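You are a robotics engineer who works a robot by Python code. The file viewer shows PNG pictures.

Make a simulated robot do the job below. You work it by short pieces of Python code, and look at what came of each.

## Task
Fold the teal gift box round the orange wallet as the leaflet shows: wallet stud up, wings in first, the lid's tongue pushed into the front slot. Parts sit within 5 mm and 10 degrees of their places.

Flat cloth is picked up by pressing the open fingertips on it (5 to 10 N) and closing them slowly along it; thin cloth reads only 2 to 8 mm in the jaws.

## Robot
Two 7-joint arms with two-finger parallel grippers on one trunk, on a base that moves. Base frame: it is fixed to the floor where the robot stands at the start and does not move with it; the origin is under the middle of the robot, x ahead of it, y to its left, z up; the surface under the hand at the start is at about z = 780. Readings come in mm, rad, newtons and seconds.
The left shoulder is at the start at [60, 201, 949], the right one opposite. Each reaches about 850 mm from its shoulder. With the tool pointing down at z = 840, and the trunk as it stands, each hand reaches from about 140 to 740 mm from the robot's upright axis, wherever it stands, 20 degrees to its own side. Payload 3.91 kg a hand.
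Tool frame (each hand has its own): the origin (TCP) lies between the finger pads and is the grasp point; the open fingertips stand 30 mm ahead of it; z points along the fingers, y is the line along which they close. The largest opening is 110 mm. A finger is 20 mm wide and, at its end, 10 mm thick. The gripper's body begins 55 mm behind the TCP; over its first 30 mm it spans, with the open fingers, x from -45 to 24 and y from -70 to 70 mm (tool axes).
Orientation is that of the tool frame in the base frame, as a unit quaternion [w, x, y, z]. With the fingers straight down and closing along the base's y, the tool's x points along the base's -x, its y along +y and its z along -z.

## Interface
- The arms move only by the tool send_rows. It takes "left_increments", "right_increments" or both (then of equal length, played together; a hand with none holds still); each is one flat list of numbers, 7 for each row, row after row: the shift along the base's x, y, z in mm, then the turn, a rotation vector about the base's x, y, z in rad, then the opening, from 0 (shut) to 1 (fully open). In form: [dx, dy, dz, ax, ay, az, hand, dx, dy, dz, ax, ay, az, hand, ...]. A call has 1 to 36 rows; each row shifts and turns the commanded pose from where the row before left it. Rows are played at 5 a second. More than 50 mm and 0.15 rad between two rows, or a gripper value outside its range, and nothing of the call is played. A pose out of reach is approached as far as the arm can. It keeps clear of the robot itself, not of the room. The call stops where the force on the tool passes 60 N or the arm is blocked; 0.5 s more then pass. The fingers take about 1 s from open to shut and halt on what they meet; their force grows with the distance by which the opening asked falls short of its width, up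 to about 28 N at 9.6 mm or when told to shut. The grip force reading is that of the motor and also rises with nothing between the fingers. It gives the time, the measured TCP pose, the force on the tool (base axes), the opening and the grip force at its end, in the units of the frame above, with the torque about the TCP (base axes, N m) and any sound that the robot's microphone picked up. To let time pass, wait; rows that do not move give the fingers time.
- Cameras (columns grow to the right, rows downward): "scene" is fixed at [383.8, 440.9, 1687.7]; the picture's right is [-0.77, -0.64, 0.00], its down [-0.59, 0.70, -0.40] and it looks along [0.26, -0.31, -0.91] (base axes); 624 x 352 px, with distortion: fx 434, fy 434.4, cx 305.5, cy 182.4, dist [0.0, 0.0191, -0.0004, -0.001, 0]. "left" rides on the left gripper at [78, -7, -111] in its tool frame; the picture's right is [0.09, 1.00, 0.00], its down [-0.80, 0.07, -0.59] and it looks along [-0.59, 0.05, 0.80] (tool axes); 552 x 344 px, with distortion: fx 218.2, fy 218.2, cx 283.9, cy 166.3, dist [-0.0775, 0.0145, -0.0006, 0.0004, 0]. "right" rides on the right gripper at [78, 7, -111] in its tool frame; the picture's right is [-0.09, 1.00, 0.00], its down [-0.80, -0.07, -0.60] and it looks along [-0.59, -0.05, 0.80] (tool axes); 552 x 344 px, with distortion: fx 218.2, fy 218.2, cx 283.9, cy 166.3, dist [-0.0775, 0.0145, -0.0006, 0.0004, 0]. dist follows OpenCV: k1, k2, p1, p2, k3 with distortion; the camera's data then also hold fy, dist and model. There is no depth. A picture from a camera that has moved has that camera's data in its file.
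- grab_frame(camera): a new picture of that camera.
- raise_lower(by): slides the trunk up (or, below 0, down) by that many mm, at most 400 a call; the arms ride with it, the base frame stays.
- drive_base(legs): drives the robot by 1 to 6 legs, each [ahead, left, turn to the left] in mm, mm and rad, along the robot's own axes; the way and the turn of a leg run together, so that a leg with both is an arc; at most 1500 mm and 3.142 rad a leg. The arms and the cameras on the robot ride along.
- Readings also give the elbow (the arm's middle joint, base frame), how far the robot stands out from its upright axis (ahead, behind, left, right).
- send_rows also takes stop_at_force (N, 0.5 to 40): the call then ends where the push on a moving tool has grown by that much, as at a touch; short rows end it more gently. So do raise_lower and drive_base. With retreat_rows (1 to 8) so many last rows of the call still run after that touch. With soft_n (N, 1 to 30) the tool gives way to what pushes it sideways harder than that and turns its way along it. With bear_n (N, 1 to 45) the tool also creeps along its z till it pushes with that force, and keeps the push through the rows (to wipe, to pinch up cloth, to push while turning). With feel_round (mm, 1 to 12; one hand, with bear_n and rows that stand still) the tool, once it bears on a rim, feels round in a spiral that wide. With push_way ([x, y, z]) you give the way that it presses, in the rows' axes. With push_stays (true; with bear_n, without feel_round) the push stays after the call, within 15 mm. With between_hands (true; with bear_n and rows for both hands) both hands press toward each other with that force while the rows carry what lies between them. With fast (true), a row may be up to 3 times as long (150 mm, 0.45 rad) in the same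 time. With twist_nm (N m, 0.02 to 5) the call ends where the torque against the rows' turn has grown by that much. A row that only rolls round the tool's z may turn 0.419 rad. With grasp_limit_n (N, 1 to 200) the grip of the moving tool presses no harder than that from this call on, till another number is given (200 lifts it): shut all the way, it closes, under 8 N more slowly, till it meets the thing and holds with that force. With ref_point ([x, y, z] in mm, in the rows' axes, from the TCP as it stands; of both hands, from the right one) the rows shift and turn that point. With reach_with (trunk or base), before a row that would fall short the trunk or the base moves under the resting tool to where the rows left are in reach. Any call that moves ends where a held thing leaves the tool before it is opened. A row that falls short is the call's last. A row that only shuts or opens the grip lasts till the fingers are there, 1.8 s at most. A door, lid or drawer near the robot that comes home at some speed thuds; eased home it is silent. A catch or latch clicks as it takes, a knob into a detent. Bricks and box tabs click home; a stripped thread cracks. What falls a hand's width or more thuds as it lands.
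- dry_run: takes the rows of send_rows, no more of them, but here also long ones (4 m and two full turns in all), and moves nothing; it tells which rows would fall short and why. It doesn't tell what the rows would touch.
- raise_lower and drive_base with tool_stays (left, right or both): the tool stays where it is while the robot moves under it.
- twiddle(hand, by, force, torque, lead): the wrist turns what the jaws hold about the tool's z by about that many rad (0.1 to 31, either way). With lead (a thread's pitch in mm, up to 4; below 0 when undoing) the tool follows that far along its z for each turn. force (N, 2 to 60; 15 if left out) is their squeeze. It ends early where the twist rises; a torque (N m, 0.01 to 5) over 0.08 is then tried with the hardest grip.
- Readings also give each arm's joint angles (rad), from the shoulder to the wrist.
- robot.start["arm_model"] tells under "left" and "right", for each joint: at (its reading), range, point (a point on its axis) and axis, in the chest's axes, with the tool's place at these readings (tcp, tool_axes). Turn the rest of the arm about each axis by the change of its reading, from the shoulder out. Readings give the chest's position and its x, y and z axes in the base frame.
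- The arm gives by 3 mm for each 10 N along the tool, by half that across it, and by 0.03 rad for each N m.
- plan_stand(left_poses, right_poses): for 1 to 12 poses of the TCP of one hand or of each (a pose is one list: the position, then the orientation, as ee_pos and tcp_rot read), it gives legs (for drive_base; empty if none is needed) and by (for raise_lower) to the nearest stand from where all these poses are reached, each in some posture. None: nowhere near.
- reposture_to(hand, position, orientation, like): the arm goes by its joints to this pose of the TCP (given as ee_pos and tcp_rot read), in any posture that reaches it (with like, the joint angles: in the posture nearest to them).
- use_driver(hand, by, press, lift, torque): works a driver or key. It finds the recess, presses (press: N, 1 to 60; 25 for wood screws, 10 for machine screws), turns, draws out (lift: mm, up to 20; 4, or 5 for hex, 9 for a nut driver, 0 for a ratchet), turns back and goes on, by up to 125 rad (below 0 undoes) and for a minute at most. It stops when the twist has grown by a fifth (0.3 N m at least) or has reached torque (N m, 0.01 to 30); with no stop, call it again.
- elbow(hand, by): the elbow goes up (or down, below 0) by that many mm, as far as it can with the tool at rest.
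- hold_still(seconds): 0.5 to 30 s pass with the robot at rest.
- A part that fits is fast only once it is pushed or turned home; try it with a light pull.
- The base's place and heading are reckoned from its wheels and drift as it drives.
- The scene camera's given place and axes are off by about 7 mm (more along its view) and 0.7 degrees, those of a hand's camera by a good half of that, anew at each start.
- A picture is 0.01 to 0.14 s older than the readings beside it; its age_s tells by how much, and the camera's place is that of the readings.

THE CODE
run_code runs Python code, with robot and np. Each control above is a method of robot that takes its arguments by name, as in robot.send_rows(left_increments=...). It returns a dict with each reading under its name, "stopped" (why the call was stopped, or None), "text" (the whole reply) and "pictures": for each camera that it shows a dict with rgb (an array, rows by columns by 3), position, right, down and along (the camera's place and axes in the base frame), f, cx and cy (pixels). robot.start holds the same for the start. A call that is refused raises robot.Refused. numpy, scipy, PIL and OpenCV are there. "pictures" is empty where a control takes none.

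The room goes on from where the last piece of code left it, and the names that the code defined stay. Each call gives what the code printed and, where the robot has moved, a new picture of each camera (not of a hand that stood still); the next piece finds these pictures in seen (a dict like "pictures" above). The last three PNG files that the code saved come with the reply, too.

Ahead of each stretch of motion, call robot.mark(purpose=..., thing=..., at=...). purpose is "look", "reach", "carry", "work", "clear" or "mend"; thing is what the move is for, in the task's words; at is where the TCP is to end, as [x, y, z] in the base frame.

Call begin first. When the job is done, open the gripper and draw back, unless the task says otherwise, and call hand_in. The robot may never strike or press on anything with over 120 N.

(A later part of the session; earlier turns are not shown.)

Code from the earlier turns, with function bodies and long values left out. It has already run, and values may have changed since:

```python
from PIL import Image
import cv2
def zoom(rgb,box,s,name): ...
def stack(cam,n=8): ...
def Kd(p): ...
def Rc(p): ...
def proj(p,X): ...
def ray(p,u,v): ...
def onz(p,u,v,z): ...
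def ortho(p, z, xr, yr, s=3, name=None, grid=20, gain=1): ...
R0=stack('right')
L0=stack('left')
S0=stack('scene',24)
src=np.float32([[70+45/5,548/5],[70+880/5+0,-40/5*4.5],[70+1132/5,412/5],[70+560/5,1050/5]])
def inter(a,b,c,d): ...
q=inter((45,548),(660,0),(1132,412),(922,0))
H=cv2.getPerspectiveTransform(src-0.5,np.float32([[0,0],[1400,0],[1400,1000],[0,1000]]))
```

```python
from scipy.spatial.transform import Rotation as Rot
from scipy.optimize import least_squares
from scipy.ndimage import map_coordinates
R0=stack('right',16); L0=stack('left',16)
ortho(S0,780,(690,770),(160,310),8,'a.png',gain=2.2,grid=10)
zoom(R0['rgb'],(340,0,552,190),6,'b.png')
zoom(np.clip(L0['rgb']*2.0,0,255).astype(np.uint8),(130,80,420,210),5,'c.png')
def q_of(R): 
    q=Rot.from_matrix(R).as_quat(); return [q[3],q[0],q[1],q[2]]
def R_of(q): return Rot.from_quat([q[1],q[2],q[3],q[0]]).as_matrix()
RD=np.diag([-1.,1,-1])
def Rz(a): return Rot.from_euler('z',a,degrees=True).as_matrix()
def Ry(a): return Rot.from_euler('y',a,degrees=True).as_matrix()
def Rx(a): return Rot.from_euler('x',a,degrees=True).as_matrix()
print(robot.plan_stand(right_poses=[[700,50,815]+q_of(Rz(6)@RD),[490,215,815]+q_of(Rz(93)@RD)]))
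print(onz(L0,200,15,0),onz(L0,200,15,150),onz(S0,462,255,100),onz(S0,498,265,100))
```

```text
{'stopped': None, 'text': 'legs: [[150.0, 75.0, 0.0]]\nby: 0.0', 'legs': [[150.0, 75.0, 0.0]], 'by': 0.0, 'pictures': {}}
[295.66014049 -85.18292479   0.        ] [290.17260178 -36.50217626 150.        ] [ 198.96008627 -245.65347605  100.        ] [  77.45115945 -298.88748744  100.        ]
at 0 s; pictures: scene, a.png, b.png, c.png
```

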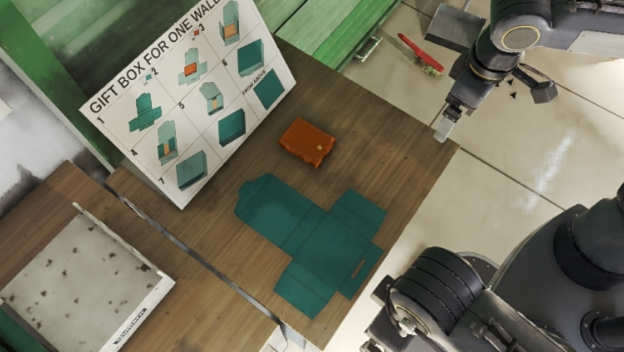

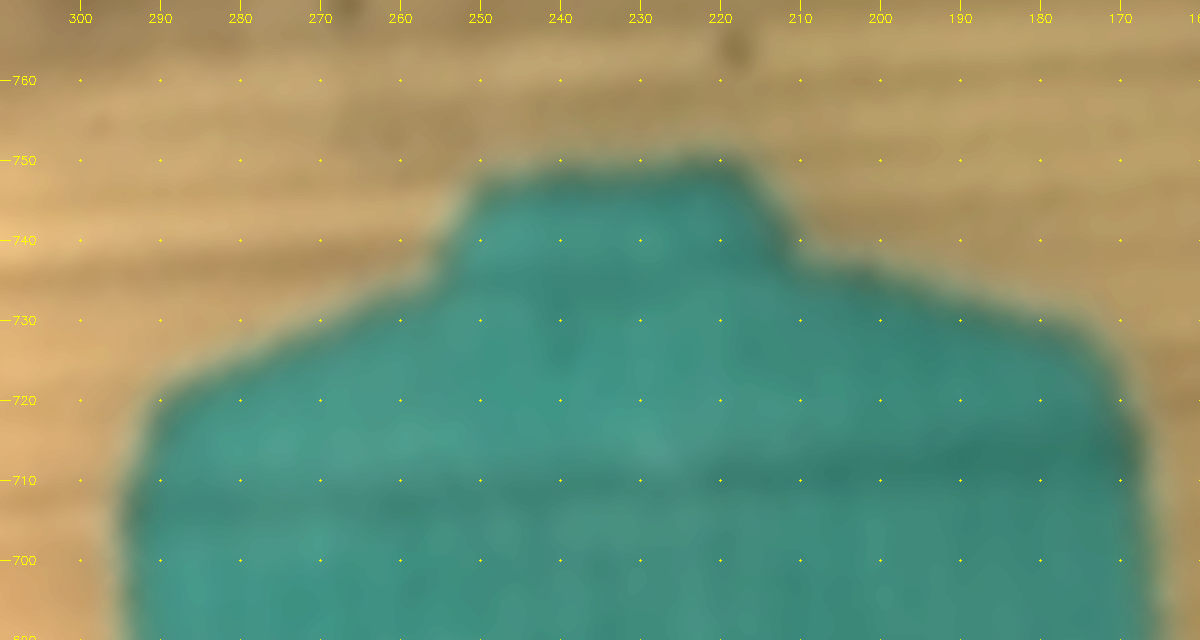

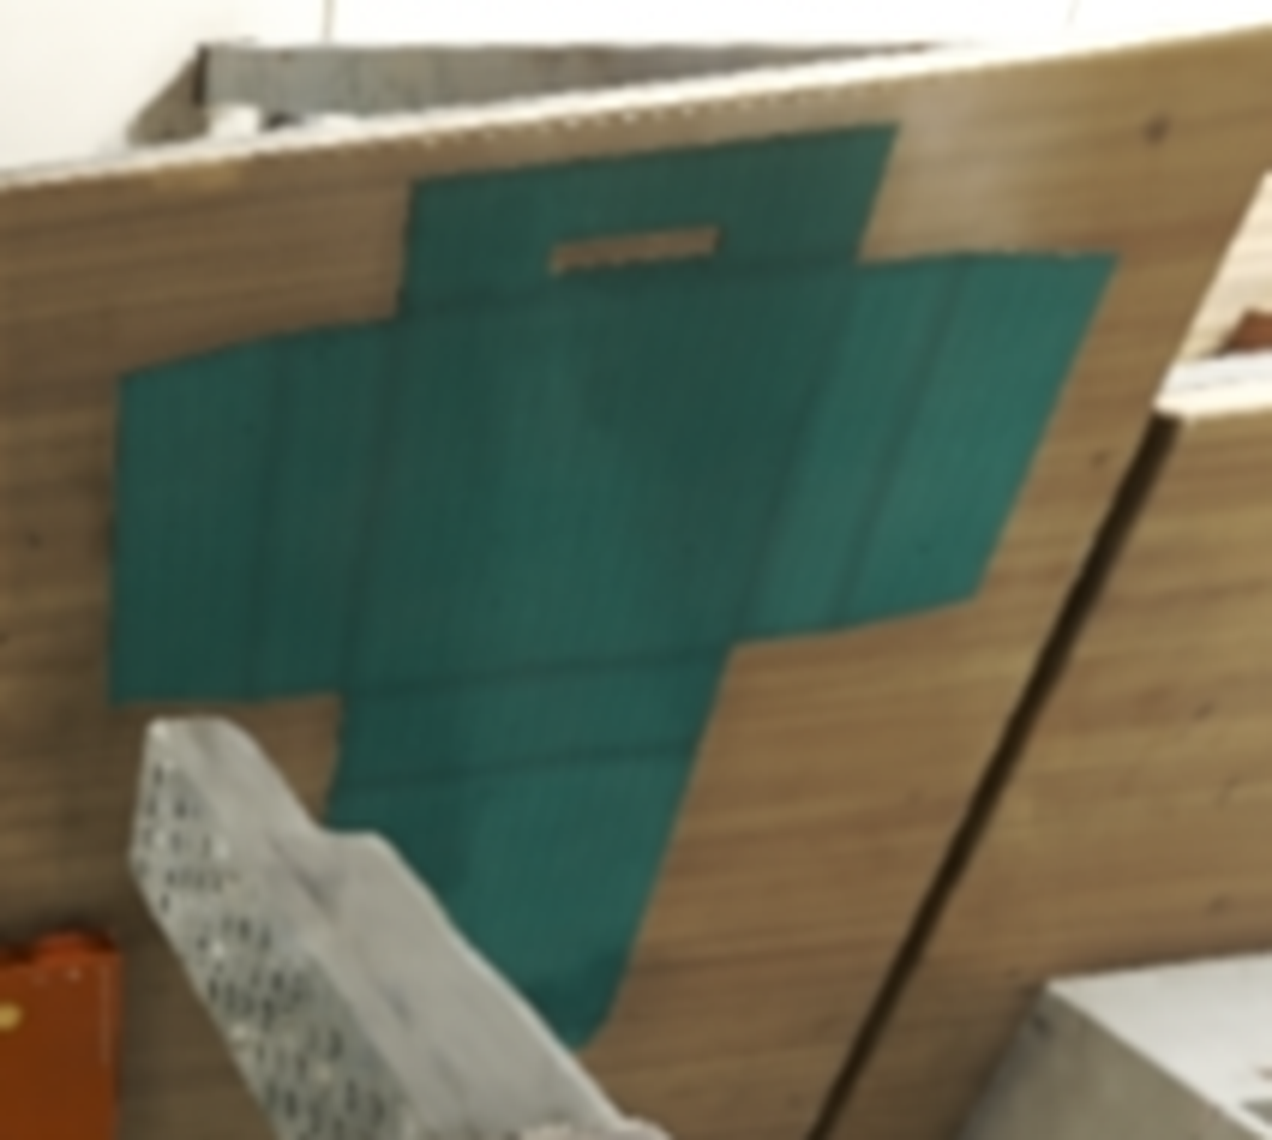

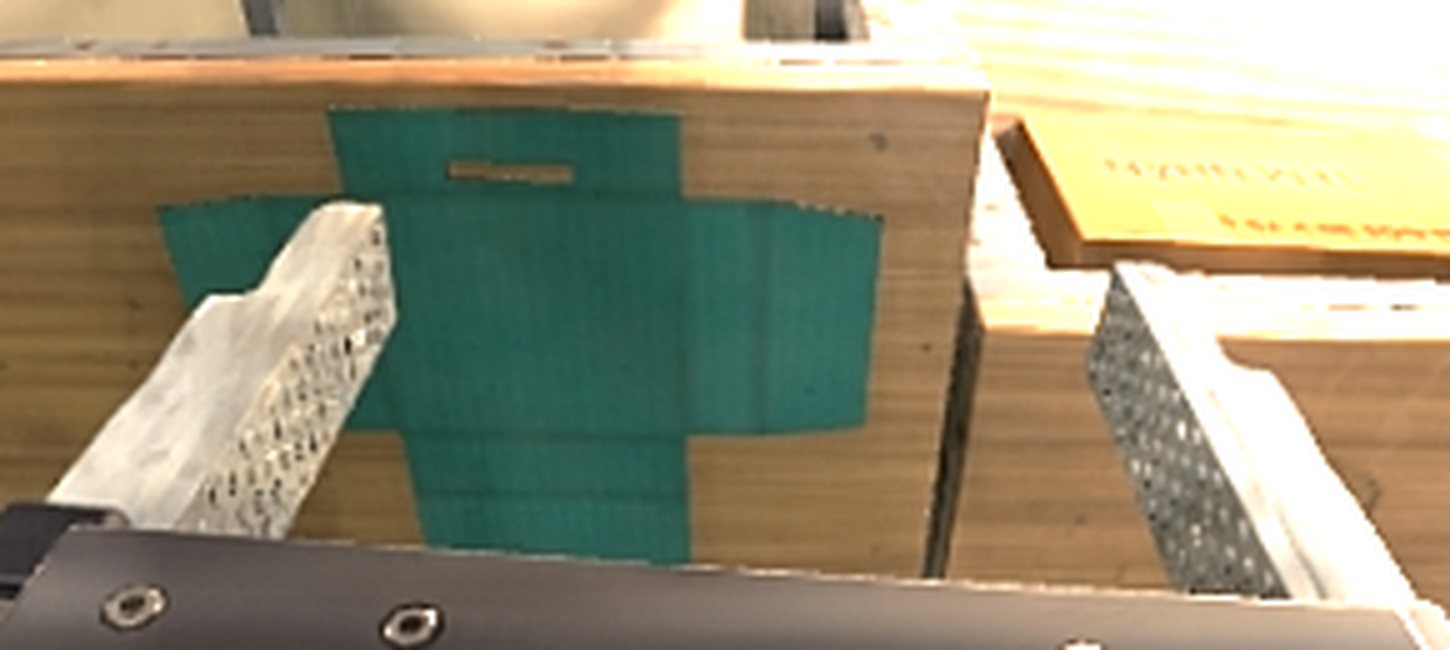

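```python
zoom(np.clip(L0['rgb']*1.5,0,255).astype(np.uint8),(130,0,420,120),4,'a.png')
print(onz(L0,297,43,0),onz(L0,186,42,0))
AM=robot.start['arm_model']
def fk(h,q,chest,CA=np.eye(3),full=False):
    m=AM[h]; R=np.eye(3); t=np.zeros(3); pts=[]
    for i in range(7):
        a=np.array(m['axis'][i]); a=a/np.linalg.norm(a); p=np.array(m['point'][i])
        pts.append(R@p+t)
        Ri=Rot.from_rotvec(a*(q[i]-m['at'][i])).as_matrix()
        t=t+R@(p-Ri@p); R=R@Ri
    P=CA@(R@np.array(m['tcp'])+t)+chest; RR=CA@R@np.array(m['tool_axes']).T
    if full: return P,RR,np.array(pts)@CA.T+chest
    return P,RR
def ik(h,P,R,chest,q0=None,CA=np.eye(3)):
    m=AM[h]; lo,hi=np.array(m['range']).T; lo=lo+.03; hi=hi-.03
    q0=np.clip(np.array(m['at'] if q0 is None else q0),lo+1e-3,hi-1e-3)
    def f(q):
        p,r=fk(h,q,chest,CA); return np.r_[(p-P),300*Rot.from_matrix(r@R.T).as_rotvec(),1.0*(q-q0)]
    s=least_squares(f,q0,bounds=(lo,hi)); return s.x,np.linalg.norm(s.fun[:6])
np.set_printoptions(precision=2,suppress=True,linewidth=160)
for st in [(60,190),(80,190),(100,170)]:
    ch=np.array([st[0],st[1],948.])
    print(st)
    for h,P,R in [('right',[700,52,812],Rz(6)@RD),('right',[700,52,880],Rz(6)@RD),('right',[490,215,812],Rz(93)@RD),('right',[495,75,810],Rz(93)@RD),('left',[480,355,810],Rz(-87)@RD),('right',[740,232,810],Rz(3)@RD),('left',[740,232,810],Rz(3)@RD),('right',[400,212,815],Ry(-45)@RD),('right',[400,190,815],Rx(60)@Rz(90)@RD)]:
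        q,e=ik(h,np.array(P,float),R,ch); print(h,P,q,round(e,1))
```

```text
[377.23880229 363.44180072   0.        ] [ 411.65119054 -165.23267792    0.        ]
(60, 190)
right [700, 52, 812] [-0.21  1.09 -0.17  0.88 -0.21  1.24  0.1 ] 0.0
right [700, 52, 880] [-0.25  1.02 -0.18  0.79 -0.2   1.4   0.09] 0.0
right [490, 215, 812] [-0.44  0.83  0.19  1.65 -0.54  0.95 -0.67] 0.0
right [495, 75, 810] [-0.18  0.62  0.12  1.85 -0.55  0.86 -0.94] 0.0
left [480, 355, 810] [ 0.08  0.54  0.29  1.94 -0.67  0.87 -0.85] 0.0
right [740, 232, 810] [-0.39  1.57 -0.16  0.06 -0.16  1.61  0.33] 17.4
left [740, 232, 810] [-0.27  1.43  0.01  0.26 -0.35  1.55  0.35] 0.1
right [400, 212, 815] [-0.76  0.78  0.28  2.31 -1.78  1.02  2.53] 0.0
right [400, 190, 815] [ 0.85  1.13  1.11  2.24 -0.84  0.34 -0.85] 0.0
(80, 190)
right [700, 52, 812] [-0.23  1.02 -0.17  1.01 -0.22  1.18  0.12] 0.0
right [700, 52, 880] [-0.27  0.95 -0.18  0.93 -0.2   1.33  0.11] 0.0
right [490, 215, 812] [-0.45  0.8   0.19  1.72 -0.54  0.92 -0.62] 0.0
right [495, 75, 810] [-0.19  0.58  0.12  1.92 -0.55  0.83 -0.91] 0.0
left [480, 355, 810] [ 0.07  0.5   0.29  2.01 -0.67  0.84 -0.83] 0.0
right [740, 232, 810] [-0.4   1.57 -0.16  0.06 -0.16  1.64  0.34] 2.1
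left [740, 232, 810] [-0.28  1.29  0.01  0.55 -0.35  1.41  0.41] 0.0
right [400, 212, 815] [-0.82  0.78  0.28  2.35 -1.74  1.03  2.58] 0.0
right [400, 190, 815] [ 0.85  1.11  1.09  2.31 -0.89  0.29 -0.78] 0.0
(100, 170)
right [700, 52, 812] [-0.28  0.98 -0.18  1.11 -0.22  1.13  0.17] 0.0
right [700, 52, 880] [-0.32  0.9  -0.18  1.04 -0.21  1.28  0.16] 0.0
right [490, 215, 812] [-0.51  0.81  0.21  1.74 -0.54  0.91 -0.55] 0.0
right [495, 75, 810] [-0.25  0.58  0.13  1.97 -0.56  0.81 -0.83] 0.0
left [480, 355, 810] [ 0.11  0.44  0.27  2.08 -0.66  0.81 -0.87] 0.0
right [740, 232, 810] [-0.46  1.46 -0.16  0.32 -0.16  1.51  0.4 ] 0.0
left [740, 232, 810] [-0.26  1.17  0.    0.78 -0.35  1.3   0.42] 0.0
right [400, 212, 815] [-0.98  0.8   0.22  2.31 -1.64  1.    2.6 ] 0.0
right [400, 190, 815] [ 0.01  0.67  0.16  2.37 -1.61 -0.59  0.18] 0.0
at 0 s; pictures: a.png
```

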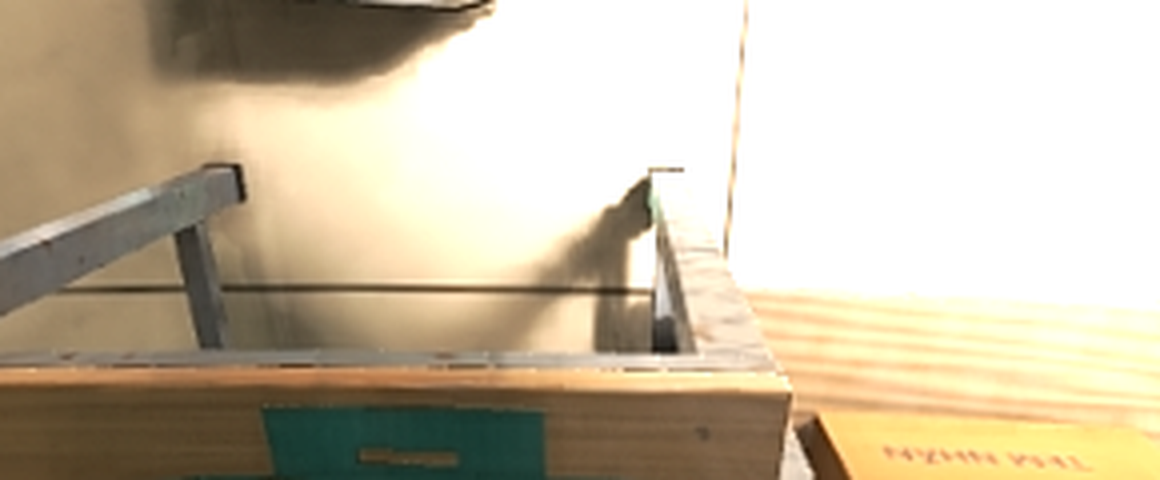

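```python
robot.mark(purpose="reach",thing="orange wallet",at=[700,52,812])
st=robot.drive_base(legs=[[70,190,0]])
print(st['text'])
S1=stack('scene',8); R1=stack('right',12); L1=stack('left',12)
ortho(R1,780,(370,780),(-20,400),2.5,'a.png',gain=1.5)
ortho(L1,780,(370,780),(-20,400),2.5,'b.png',gain=2)
```

```text
t: 1.9
left_ee_pos: [401.2, 489.0, 1045.7]
left_tcp_rot: [0.0, 0.0, 1.0, -0.001]
left_contact_force: [0.6, -0.3, -0.7]
left_moment: [-0.03, 0.0, -0.05]
left_grip_width: 110.3
left_grasp_force: 0.1
left_joint angles: [-0.024, -0.12, 0.021, 1.749, -0.346, 1.534, 0.063]
left_elbow: [85.6, 506.7, 1262.3]
right_ee_pos: [513.4, 136.3, 1063.9]
right_tcp_rot: [-0.001, -0.001, 1.0, -0.001]
right_contact_force: [0.4, -0.4, -0.2]
right_moment: [0.02, 0.01, 0.02]
right_grip_width: 110.1
right_grasp_force: 0.0
right_joint angles: [-0.714, 0.454, -0.213, 1.293, -0.211, 1.58, 0.532]
right_elbow: [243.8, -23.8, 1267.0]
trunk travel left (down, up): [-393.0, 197.0]
robot x, y, heading: [70.7, 188.2, 0.002]
stands out: [494.0, 287.0, 380.0, 298.0]
chest position: [71.6, 190.8, 947.9]
chest axes: [[1.0, 0.0026, -0.0014], [-0.0026, 1.0, -0.0008], [0.0014, 0.0008, 1.0]]
at 2 s; pictures: scene, right, left, a.png, b.png
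```

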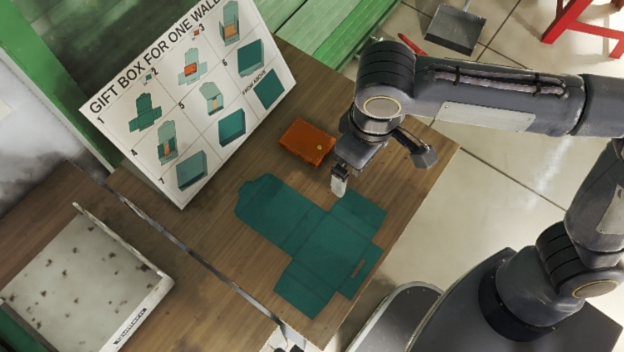

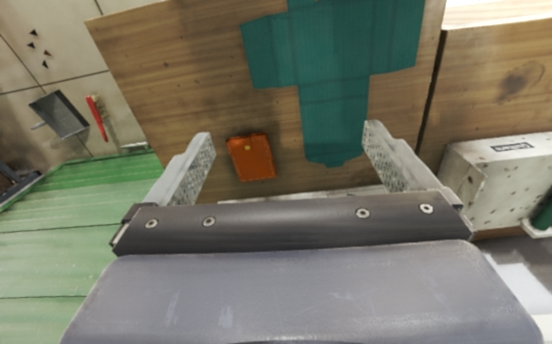

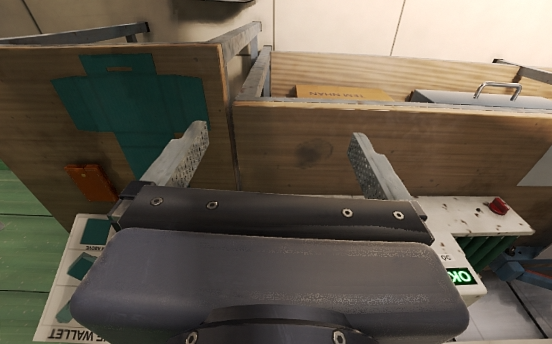

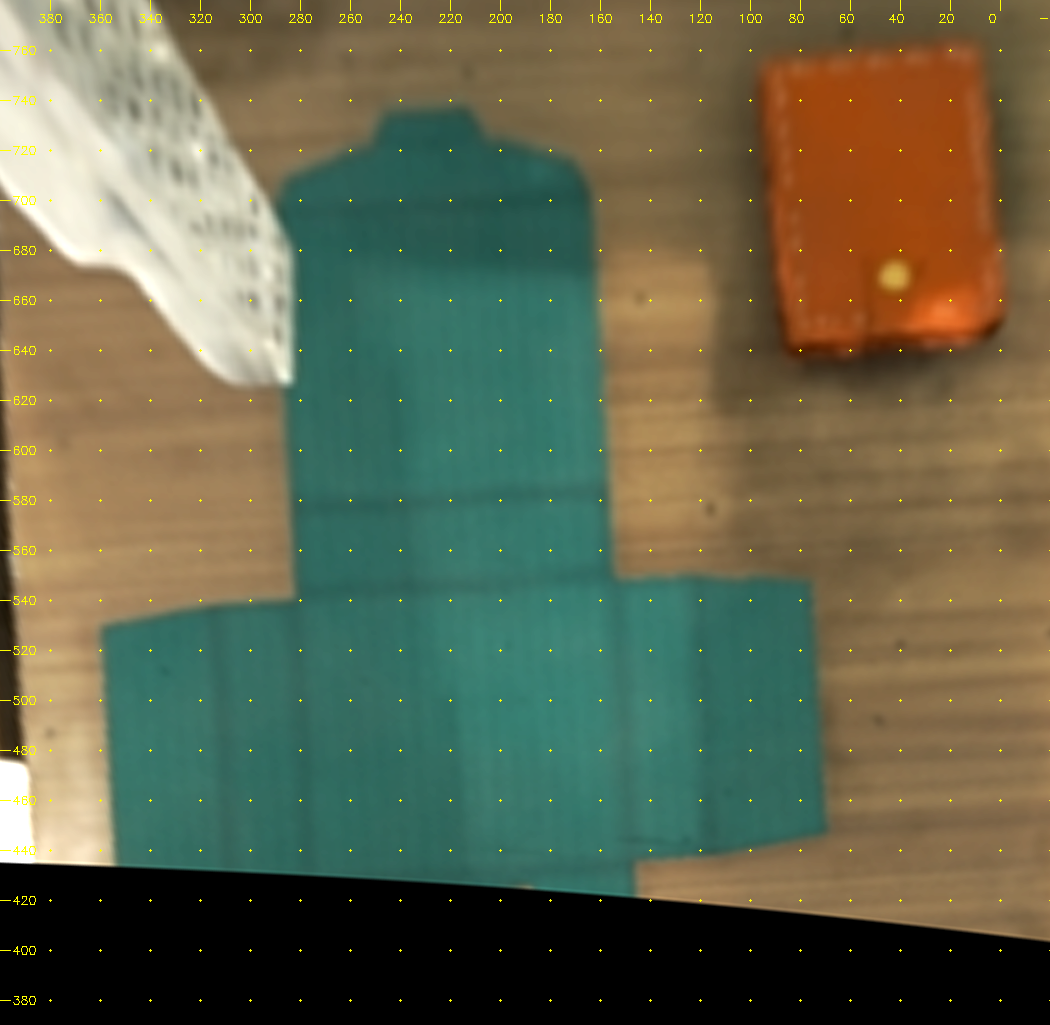

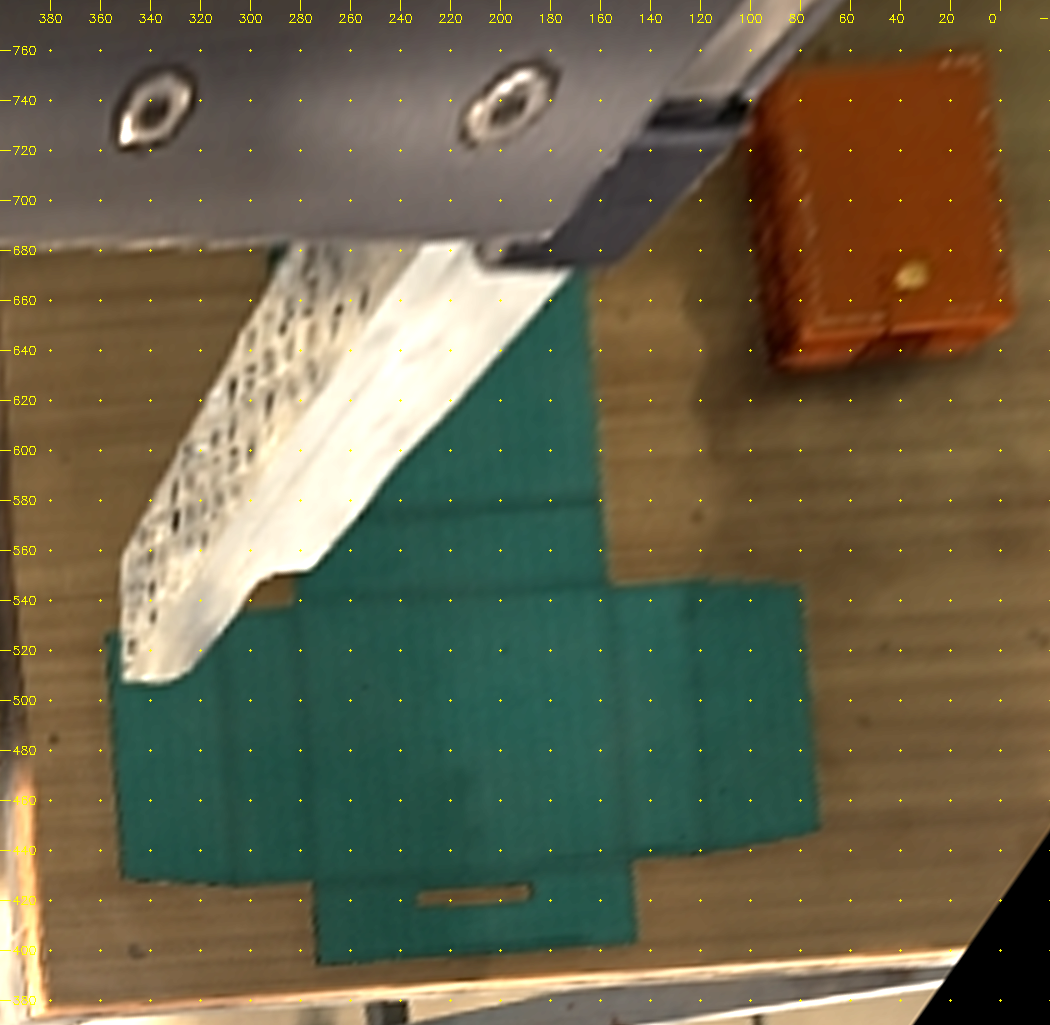

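```python
from scipy.spatial.transform import Slerp
ST=st
def pose(h): return np.array(ST[h+'_ee_pos'],float),R_of(ST[h+'_tcp_rot'])
CMD={h:list(pose(h))+[1.0] for h in ('left','right')}
def brief(s=None):
    s=s or ST
    print('t',s['t'],'stopped',s['stopped'])
    for h in ('left','right'):
        if h+'_ee_pos' in s:
            p=np.array(s[h+'_ee_pos']); e=Rot.from_matrix(R_of(s[h+'_tcp_rot'])@CMD[h][1].T).as_rotvec(degrees=True)
            print(h,p,'err',p-CMD[h][0],e,'F',s[h+'_contact_force'],'M',s[h+'_moment'],'w',s[h+'_grip_width'],'gf',s[h+'_grasp_force'])
    for l in s['text'].split('\n'):
        if not l.startswith(('left_','right_','t:','trunk','robot x','stands','chest')): print('  |',l)
def seg(h,P,R=None,g=None,n=None,start=None,v=35,w=0.13,ease=True):
    P0,R0_,g0=start or CMD[h]
    P=np.array(P,float); R=R0_ if R is None else R; g=g0 if g is None else g
    rv=Rot.from_matrix(R@R0_.T).as_rotvec()
    if n is None: n=max(1,int(np.ceil(max(np.linalg.norm(P-P0)/v,np.linalg.norm(rv)/w))))
    return [[P0+(P-P0)*s,Rot.from_rotvec(rv*s).as_matrix()@R0_,g0+(g-g0)*s] for s in np.arange(1,n+1)/n]
def rows_of(h,path):
    P0,R0_,_=CMD[h]; out=[]
    for P,R,g in path:
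        out+=list(np.array(P)-P0)+list(Rot.from_matrix(R@R0_.T).as_rotvec())+[float(np.clip(g,0,1))]; P0,R0_=np.array(P),R
    return [float(x) for x in out]
def play(left=None,right=None,dry=False,quiet=False,**kw):
    global ST
    paths={h:p for h,p in (('left',left),('right',right)) if p}
    n=max(len(p) for p in paths.values())
    for h in paths: paths[h]=paths[h]+[paths[h][-1]]*(n-len(paths[h]))
    a={h+'_increments':rows_of(h,p) for h,p in paths.items()}
    if dry:
        print(robot.dry_run(**a)['text']); return
    s=robot.send_rows(**a,**kw); ST={**ST,**s}
    for h,p in paths.items():
        CMD[h]=[np.array(p[-1][0],float),p[-1][1],p[-1][2]]
    if not quiet: brief(s)
    if s['stopped'] or 'bear_n' in kw or 'soft_n' in kw:
        for h in paths: CMD[h][0],CMD[h][1]=pose(h)
    return s
VIEWS=[]
def view(h,n=10,tag=''):
    p=stack(h,n)
    if h!='scene': p['tcp'],p['R']=pose(h)
    p['cam']=h; p['tag']=tag; VIEWS.append(p); return p
for p,h in ((R1,'right'),(L1,'left')):
    p['tcp'],p['R']=pose(h); p['cam']=h; p['tag']='flat'; VIEWS.append(p)
robot.mark(purpose="reach",thing="orange wallet",at=[689,51,813])
play(right=seg('right',[684,53,870],Rz(5)@RD))
R2=view('right',12,'flat')
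ortho(R2,800,(620,760),(-20,130),6,'a.png',gain=1.5,grid=10)
ortho(R2,780,(580,760),(120,320),5,'b.png',gain=1.8,grid=10)
zoom(R2['rgb'],(120,40,552,240),3,'c.png')
```

```text
t 4.6 stopped None
left [ 400.6  487.5 1046.4] err [-0.6 -1.5  0.7] [0. 0. 0.] F [-0.1, 0.0, -0.4] M [0.0, 0.03, 0.03] w 110.3 gf 0.0
right [681.8  52.1 871.3] err [-2.2 -0.9  1.3] [-0.    0.   -0.19] F [-0.2, 0.4, 0.8] M [0.0, -0.02, 0.01] w 110.1 gf 0.0
  | right joints allow a turn about the tool's z of: [3.316, -3.316]
at 5 s; pictures: scene, right, a.png, b.png, c.png
```

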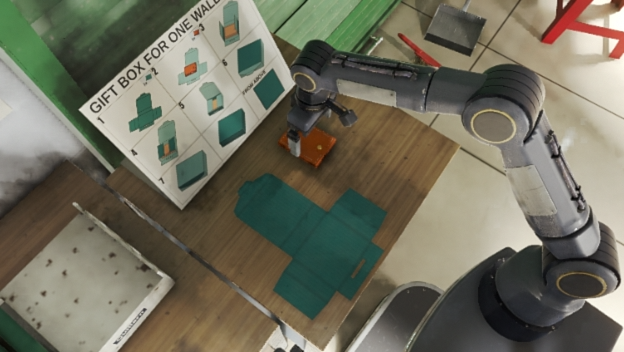

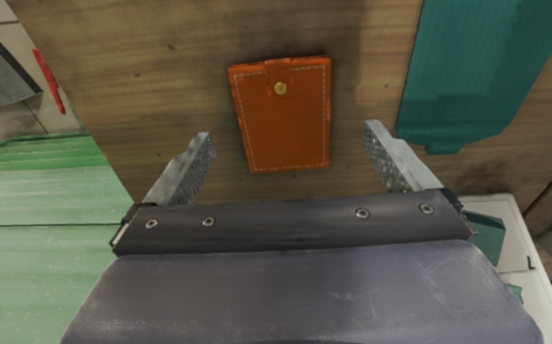

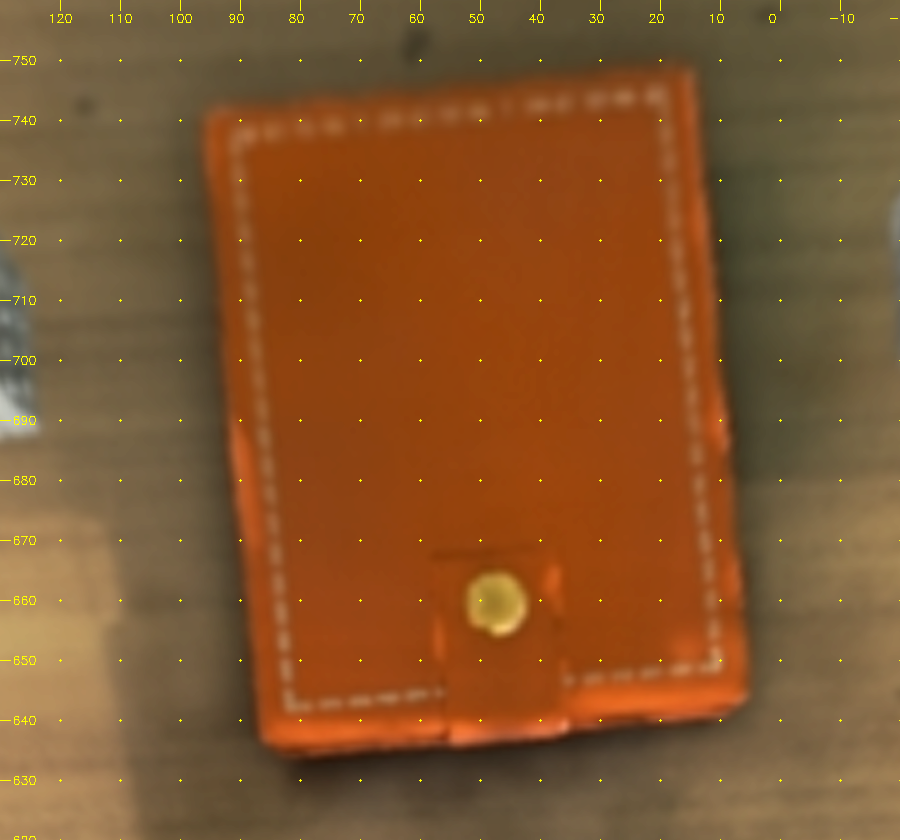

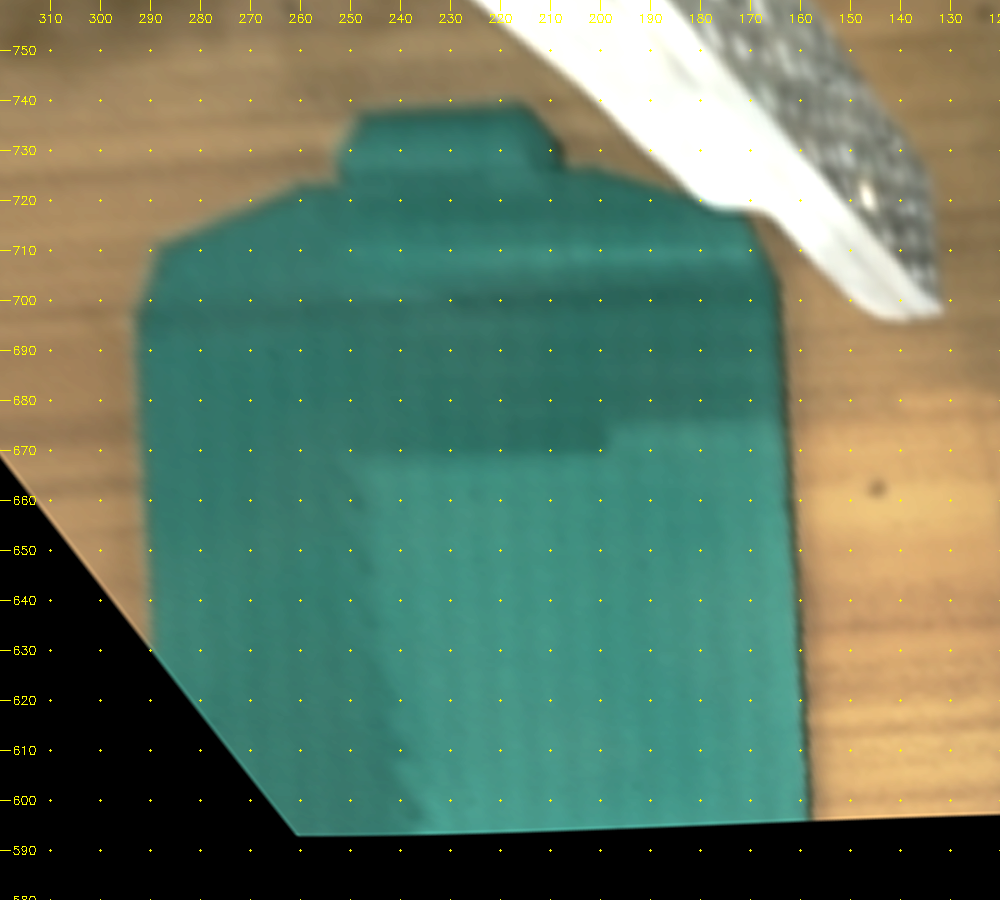

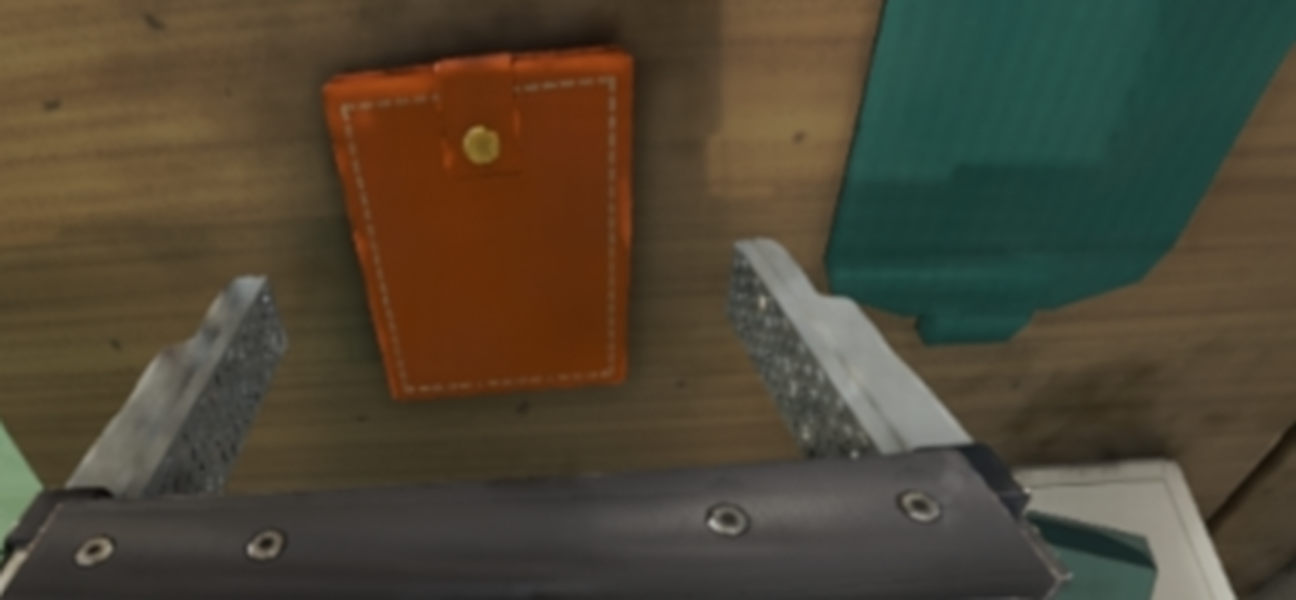

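```python
for h in CMD: CMD[h][0],CMD[h][1]=pose(h)
L2=view('left',12,'flat')
def overlay(p,lines,box=None,s=3,name=None,gain=1,col=(255,255,0)):
    rgb=np.clip(p['rgb']*float(gain),0,255).astype(np.uint8)
    box=box or (0,0,rgb.shape[1],rgb.shape[0])
    im=Image.fromarray(rgb).crop(box); im=np.array(im.resize((int(im.width*s),int(im.height*s)),Image.BICUBIC))
    for L in lines:
        L=np.array(L,float); D=np.concatenate([np.linspace(L[i],L[i+1],8) for i in range(len(L)-1)])
        uv=proj(p,D); ok=(np.abs(uv-[276,172])<[400,300]).all(1)
        uv=(uv-box[:2]+.5)*s-.5
        for i in range(len(uv)-1):
            if ok[i] and ok[i+1]: cv2.line(im,tuple((uv[i]*8).astype(int)),tuple((uv[i+1]*8).astype(int)),col,1,cv2.LINE_AA,3)
    if name: Image.fromarray(im).save(name)
    return im
def finger_lines(P,R,w):
    out=[]
    for s in (-1,1):
        y0=s*w/2; y1=s*(w/2+10)
        for L in ([[10,y0,-40],[10,y0,30],[-10,y0,30],[-10,y0,-40]],[[10,y1,0],[10,y1,30],[10,y0,30]],[[10,y1,30],[-10,y1,30],[-10,y0,30]],[[-10,y1,30],[-10,y1,0]]):
            out.append(np.array(L)@R.T+P)
    return out
ims=[]
for p in (R2,L2):
    fl=finger_lines(p['tcp'],p['R'],110.2)
    ims.append(np.hstack([overlay(p,fl,(140,110,230,210),6,gain=1.5),overlay(p,fl,(340,110,440,210),6,gain=1.5)]))
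Image.fromarray(np.vstack(ims)).save('a.png')
print(robot.grab_frame(camera='right')['text'])
```

```text
taken
at 5 s; pictures: a.png
```

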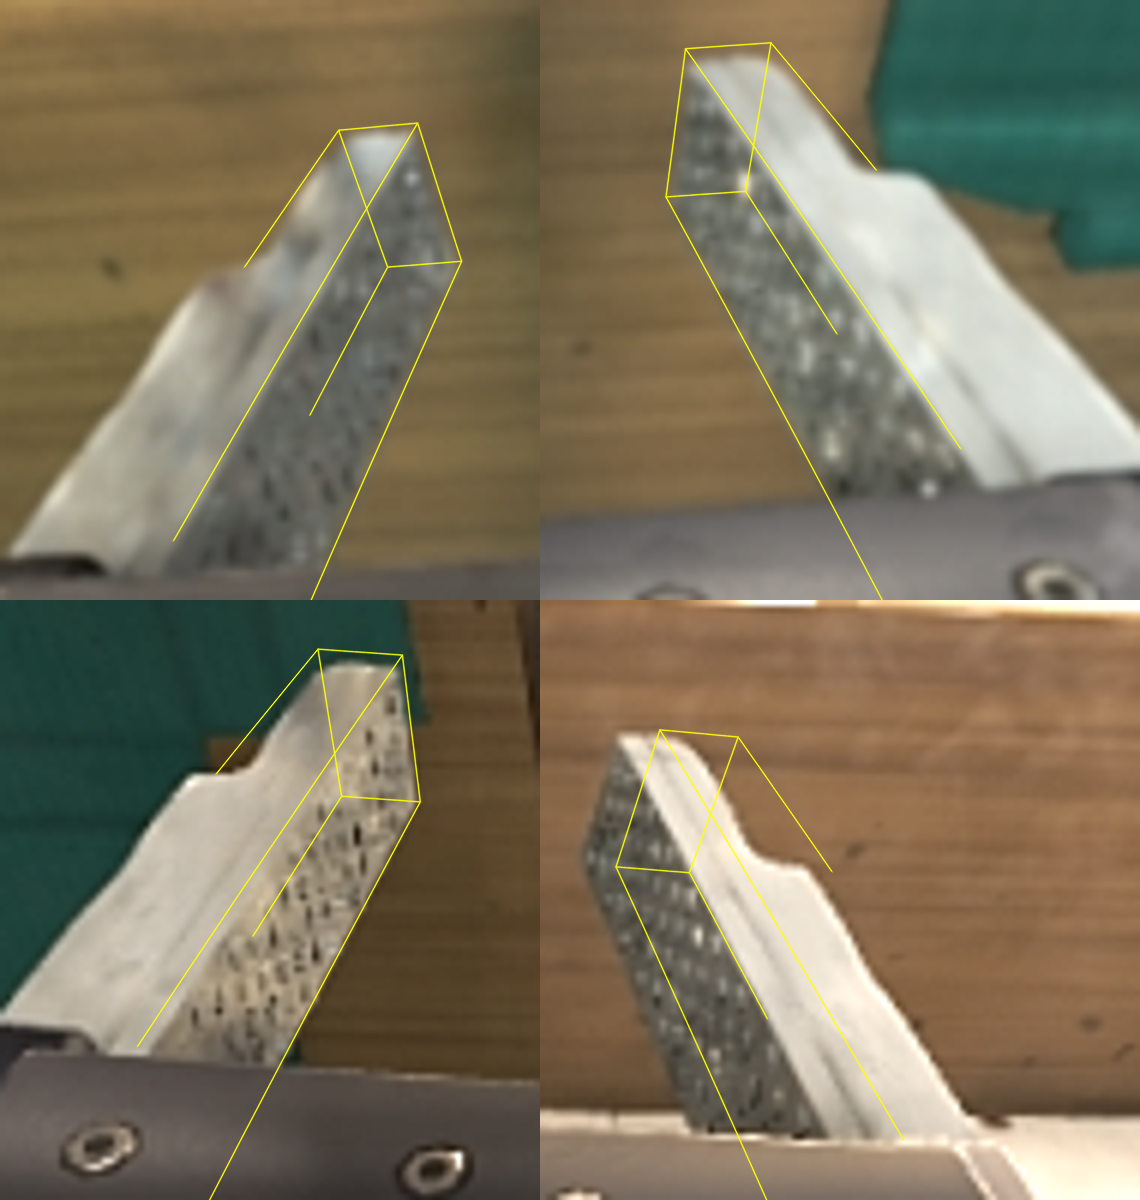

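```python
p1=seg('right',[691.5,50.8,835],Rz(5)@RD,0.95,n=2)
p2=seg('right',[691.5,50.8,814.5],start=p1[-1],g=0.9,n=2)
play(right=p1+p2)
R3=view('right',8,'flat')
play(right=seg('right',CMD['right'][0],g=0,n=1),grasp_limit_n=14)
R4=view('right',8,'flat')
ortho(R4,800,(620,760),(-20,130),6,'a.png',gain=1.5,grid=10)
zoom(np.clip(R4['rgb']*1.6,0,255).astype(np.uint8),(352,0,552,200),5,'c.png')
```

```text
t 5.8 stopped None
left [ 400.7  487.4 1046.3] err [ 0.1 -0.1 -0.1] [0. 0. 0.] F [-0.4, -0.8, 0.3] M [-0.02, 0.03, -0.04] w 110.3 gf 0.0
right [691.6  50.9 815.2] err [0.1 0.1 0.7] [-0.12  0.11  0.39] F [-0.9, -0.4, 0.0] M [0.0, -0.01, 0.03] w 98.8 gf 0.0
  | right joints allow a turn about the tool's z of: [3.316, -3.316]
t 7.1 stopped None
left [ 400.7  487.4 1046.3] err [ 0.1 -0.1 -0.1] [0. 0. 0.] F [-0.1, -0.6, -0.1] M [0.01, -0.01, -0.01] w 110.3 gf 0.0
right [691.8  51.2 815.6] err [0.3 0.4 1.1] [0.11 0.12 0.39] F [0.1, -0.1, -0.6] M [0.03, 0.0, -0.01] w 84.6 gf 12.6
  | right joints allow a turn about the tool's z of: [3.316, -3.316]
at 7 s; pictures: scene, right, a.png, c.png
```

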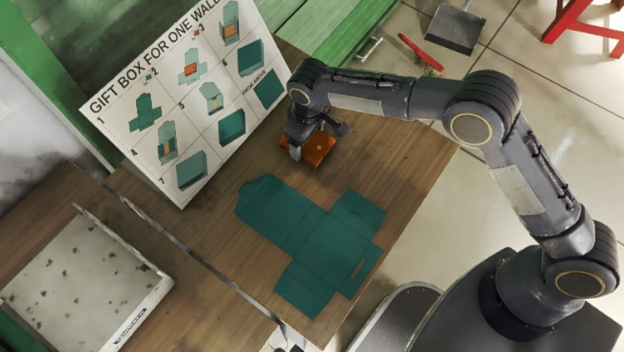

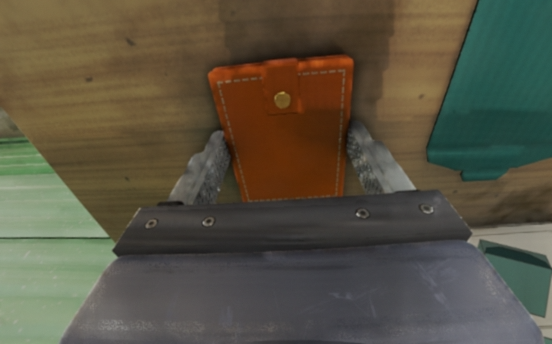

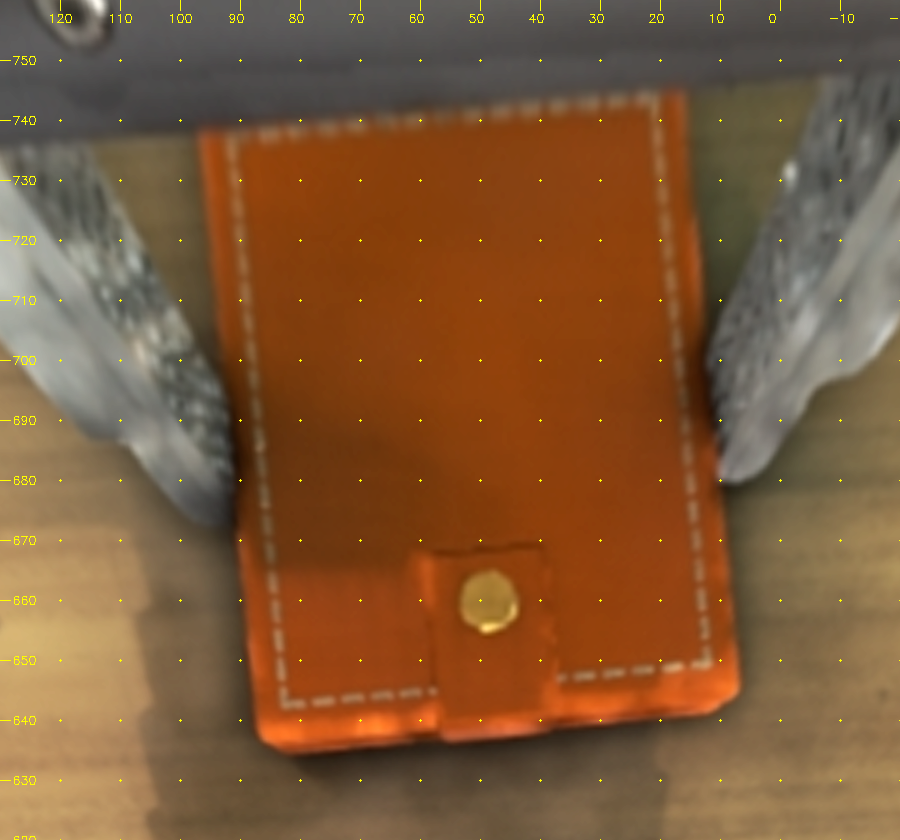

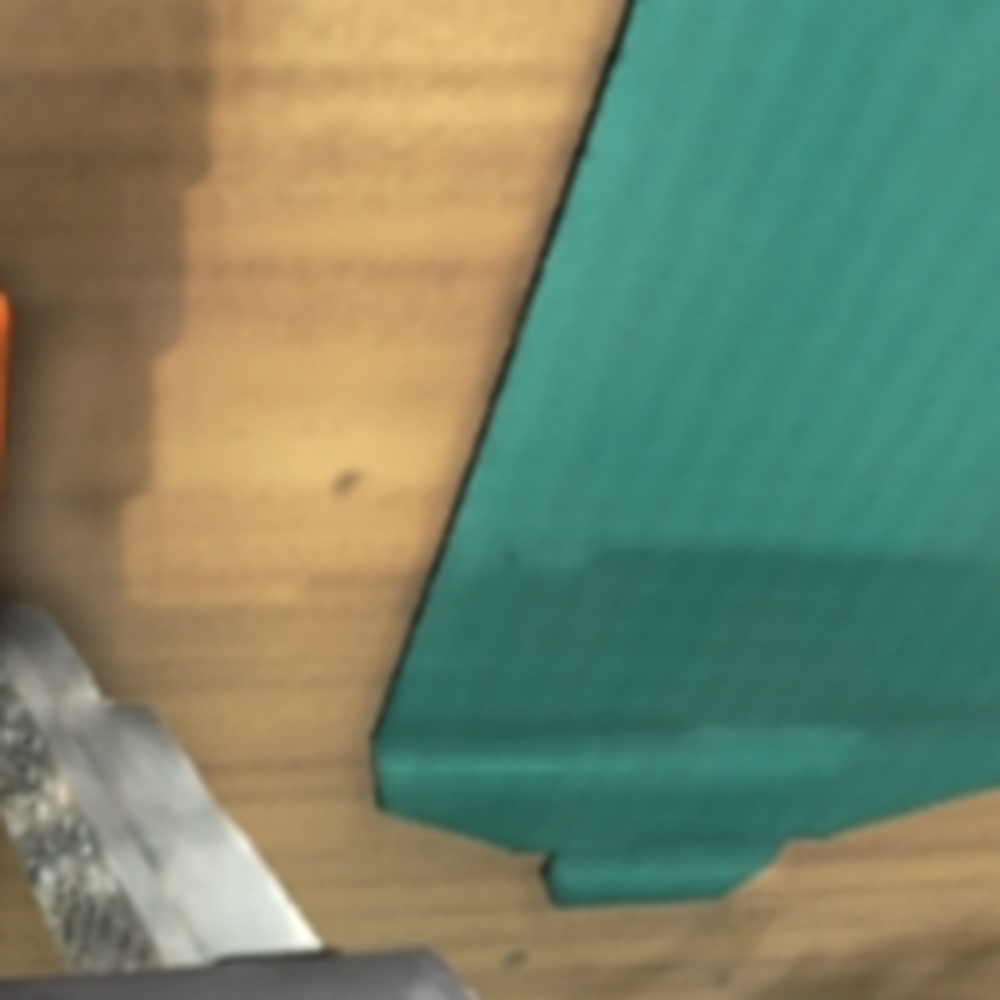

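```python
from scipy.interpolate import PchipInterpolator
def flow(h,keys,start=None):
    # keys: (row index, P, R, g) -> smooth path
    P0,R0_,g0=start or CMD[h]
    ts=[0]; Ps=[P0]; Rs=[R0_]; gs=[g0]
    for t,P,R,g in keys:
        ts.append(t); Ps.append(np.array(P,float)); Rs.append(Rs[-1] if R is None else R); gs.append(gs[-1] if g is None else g)
    tt=np.arange(1,ts[-1]+1)
    PP=PchipInterpolator(ts,np.array(Ps))(tt); RR=Slerp(ts,Rot.from_matrix(Rs))(tt).as_matrix(); gg=np.interp(tt,ts,gs)
    return [[PP[i],RR[i],gg[i]] for i in range(len(tt))]
robot.mark(purpose="carry",thing="orange wallet",at=[488,215,817])
path=flow('right',[(2,[688,53,845],Rz(7)@RD,0),(8,[590,135,865],Rz(50)@RD,0),(14,[488,214,842],Rz(93)@RD,0)])
play(right=path)
R5=view('right',12,'flat')
ortho(R5,781,(370,620),(60,380),4,'a.png',gain=1.8,grid=10)
zoom(np.clip(R5['rgb']*1.6,0,255).astype(np.uint8),(60,0,500,230),3,'c.png')
```

```text
t 10.4 stopped None
left [ 400.7  487.8 1046.2] err [ 0.1  0.3 -0.2] [0. 0. 0.] F [0.1, -0.1, -0.1] M [0.02, 0.02, -0.04] w 110.3 gf 0.1
right [488.2 213.4 842.3] err [ 0.2 -0.6  0.3] [0.07 0.41 0.16] F [-0.9, 0.2, -0.2] M [0.01, -0.02, 0.01] w 84.6 gf 12.8
  | right joints allow a turn about the tool's z of: [4.887, -2.618]
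at 10 s; pictures: scene, right, a.png, c.png
```

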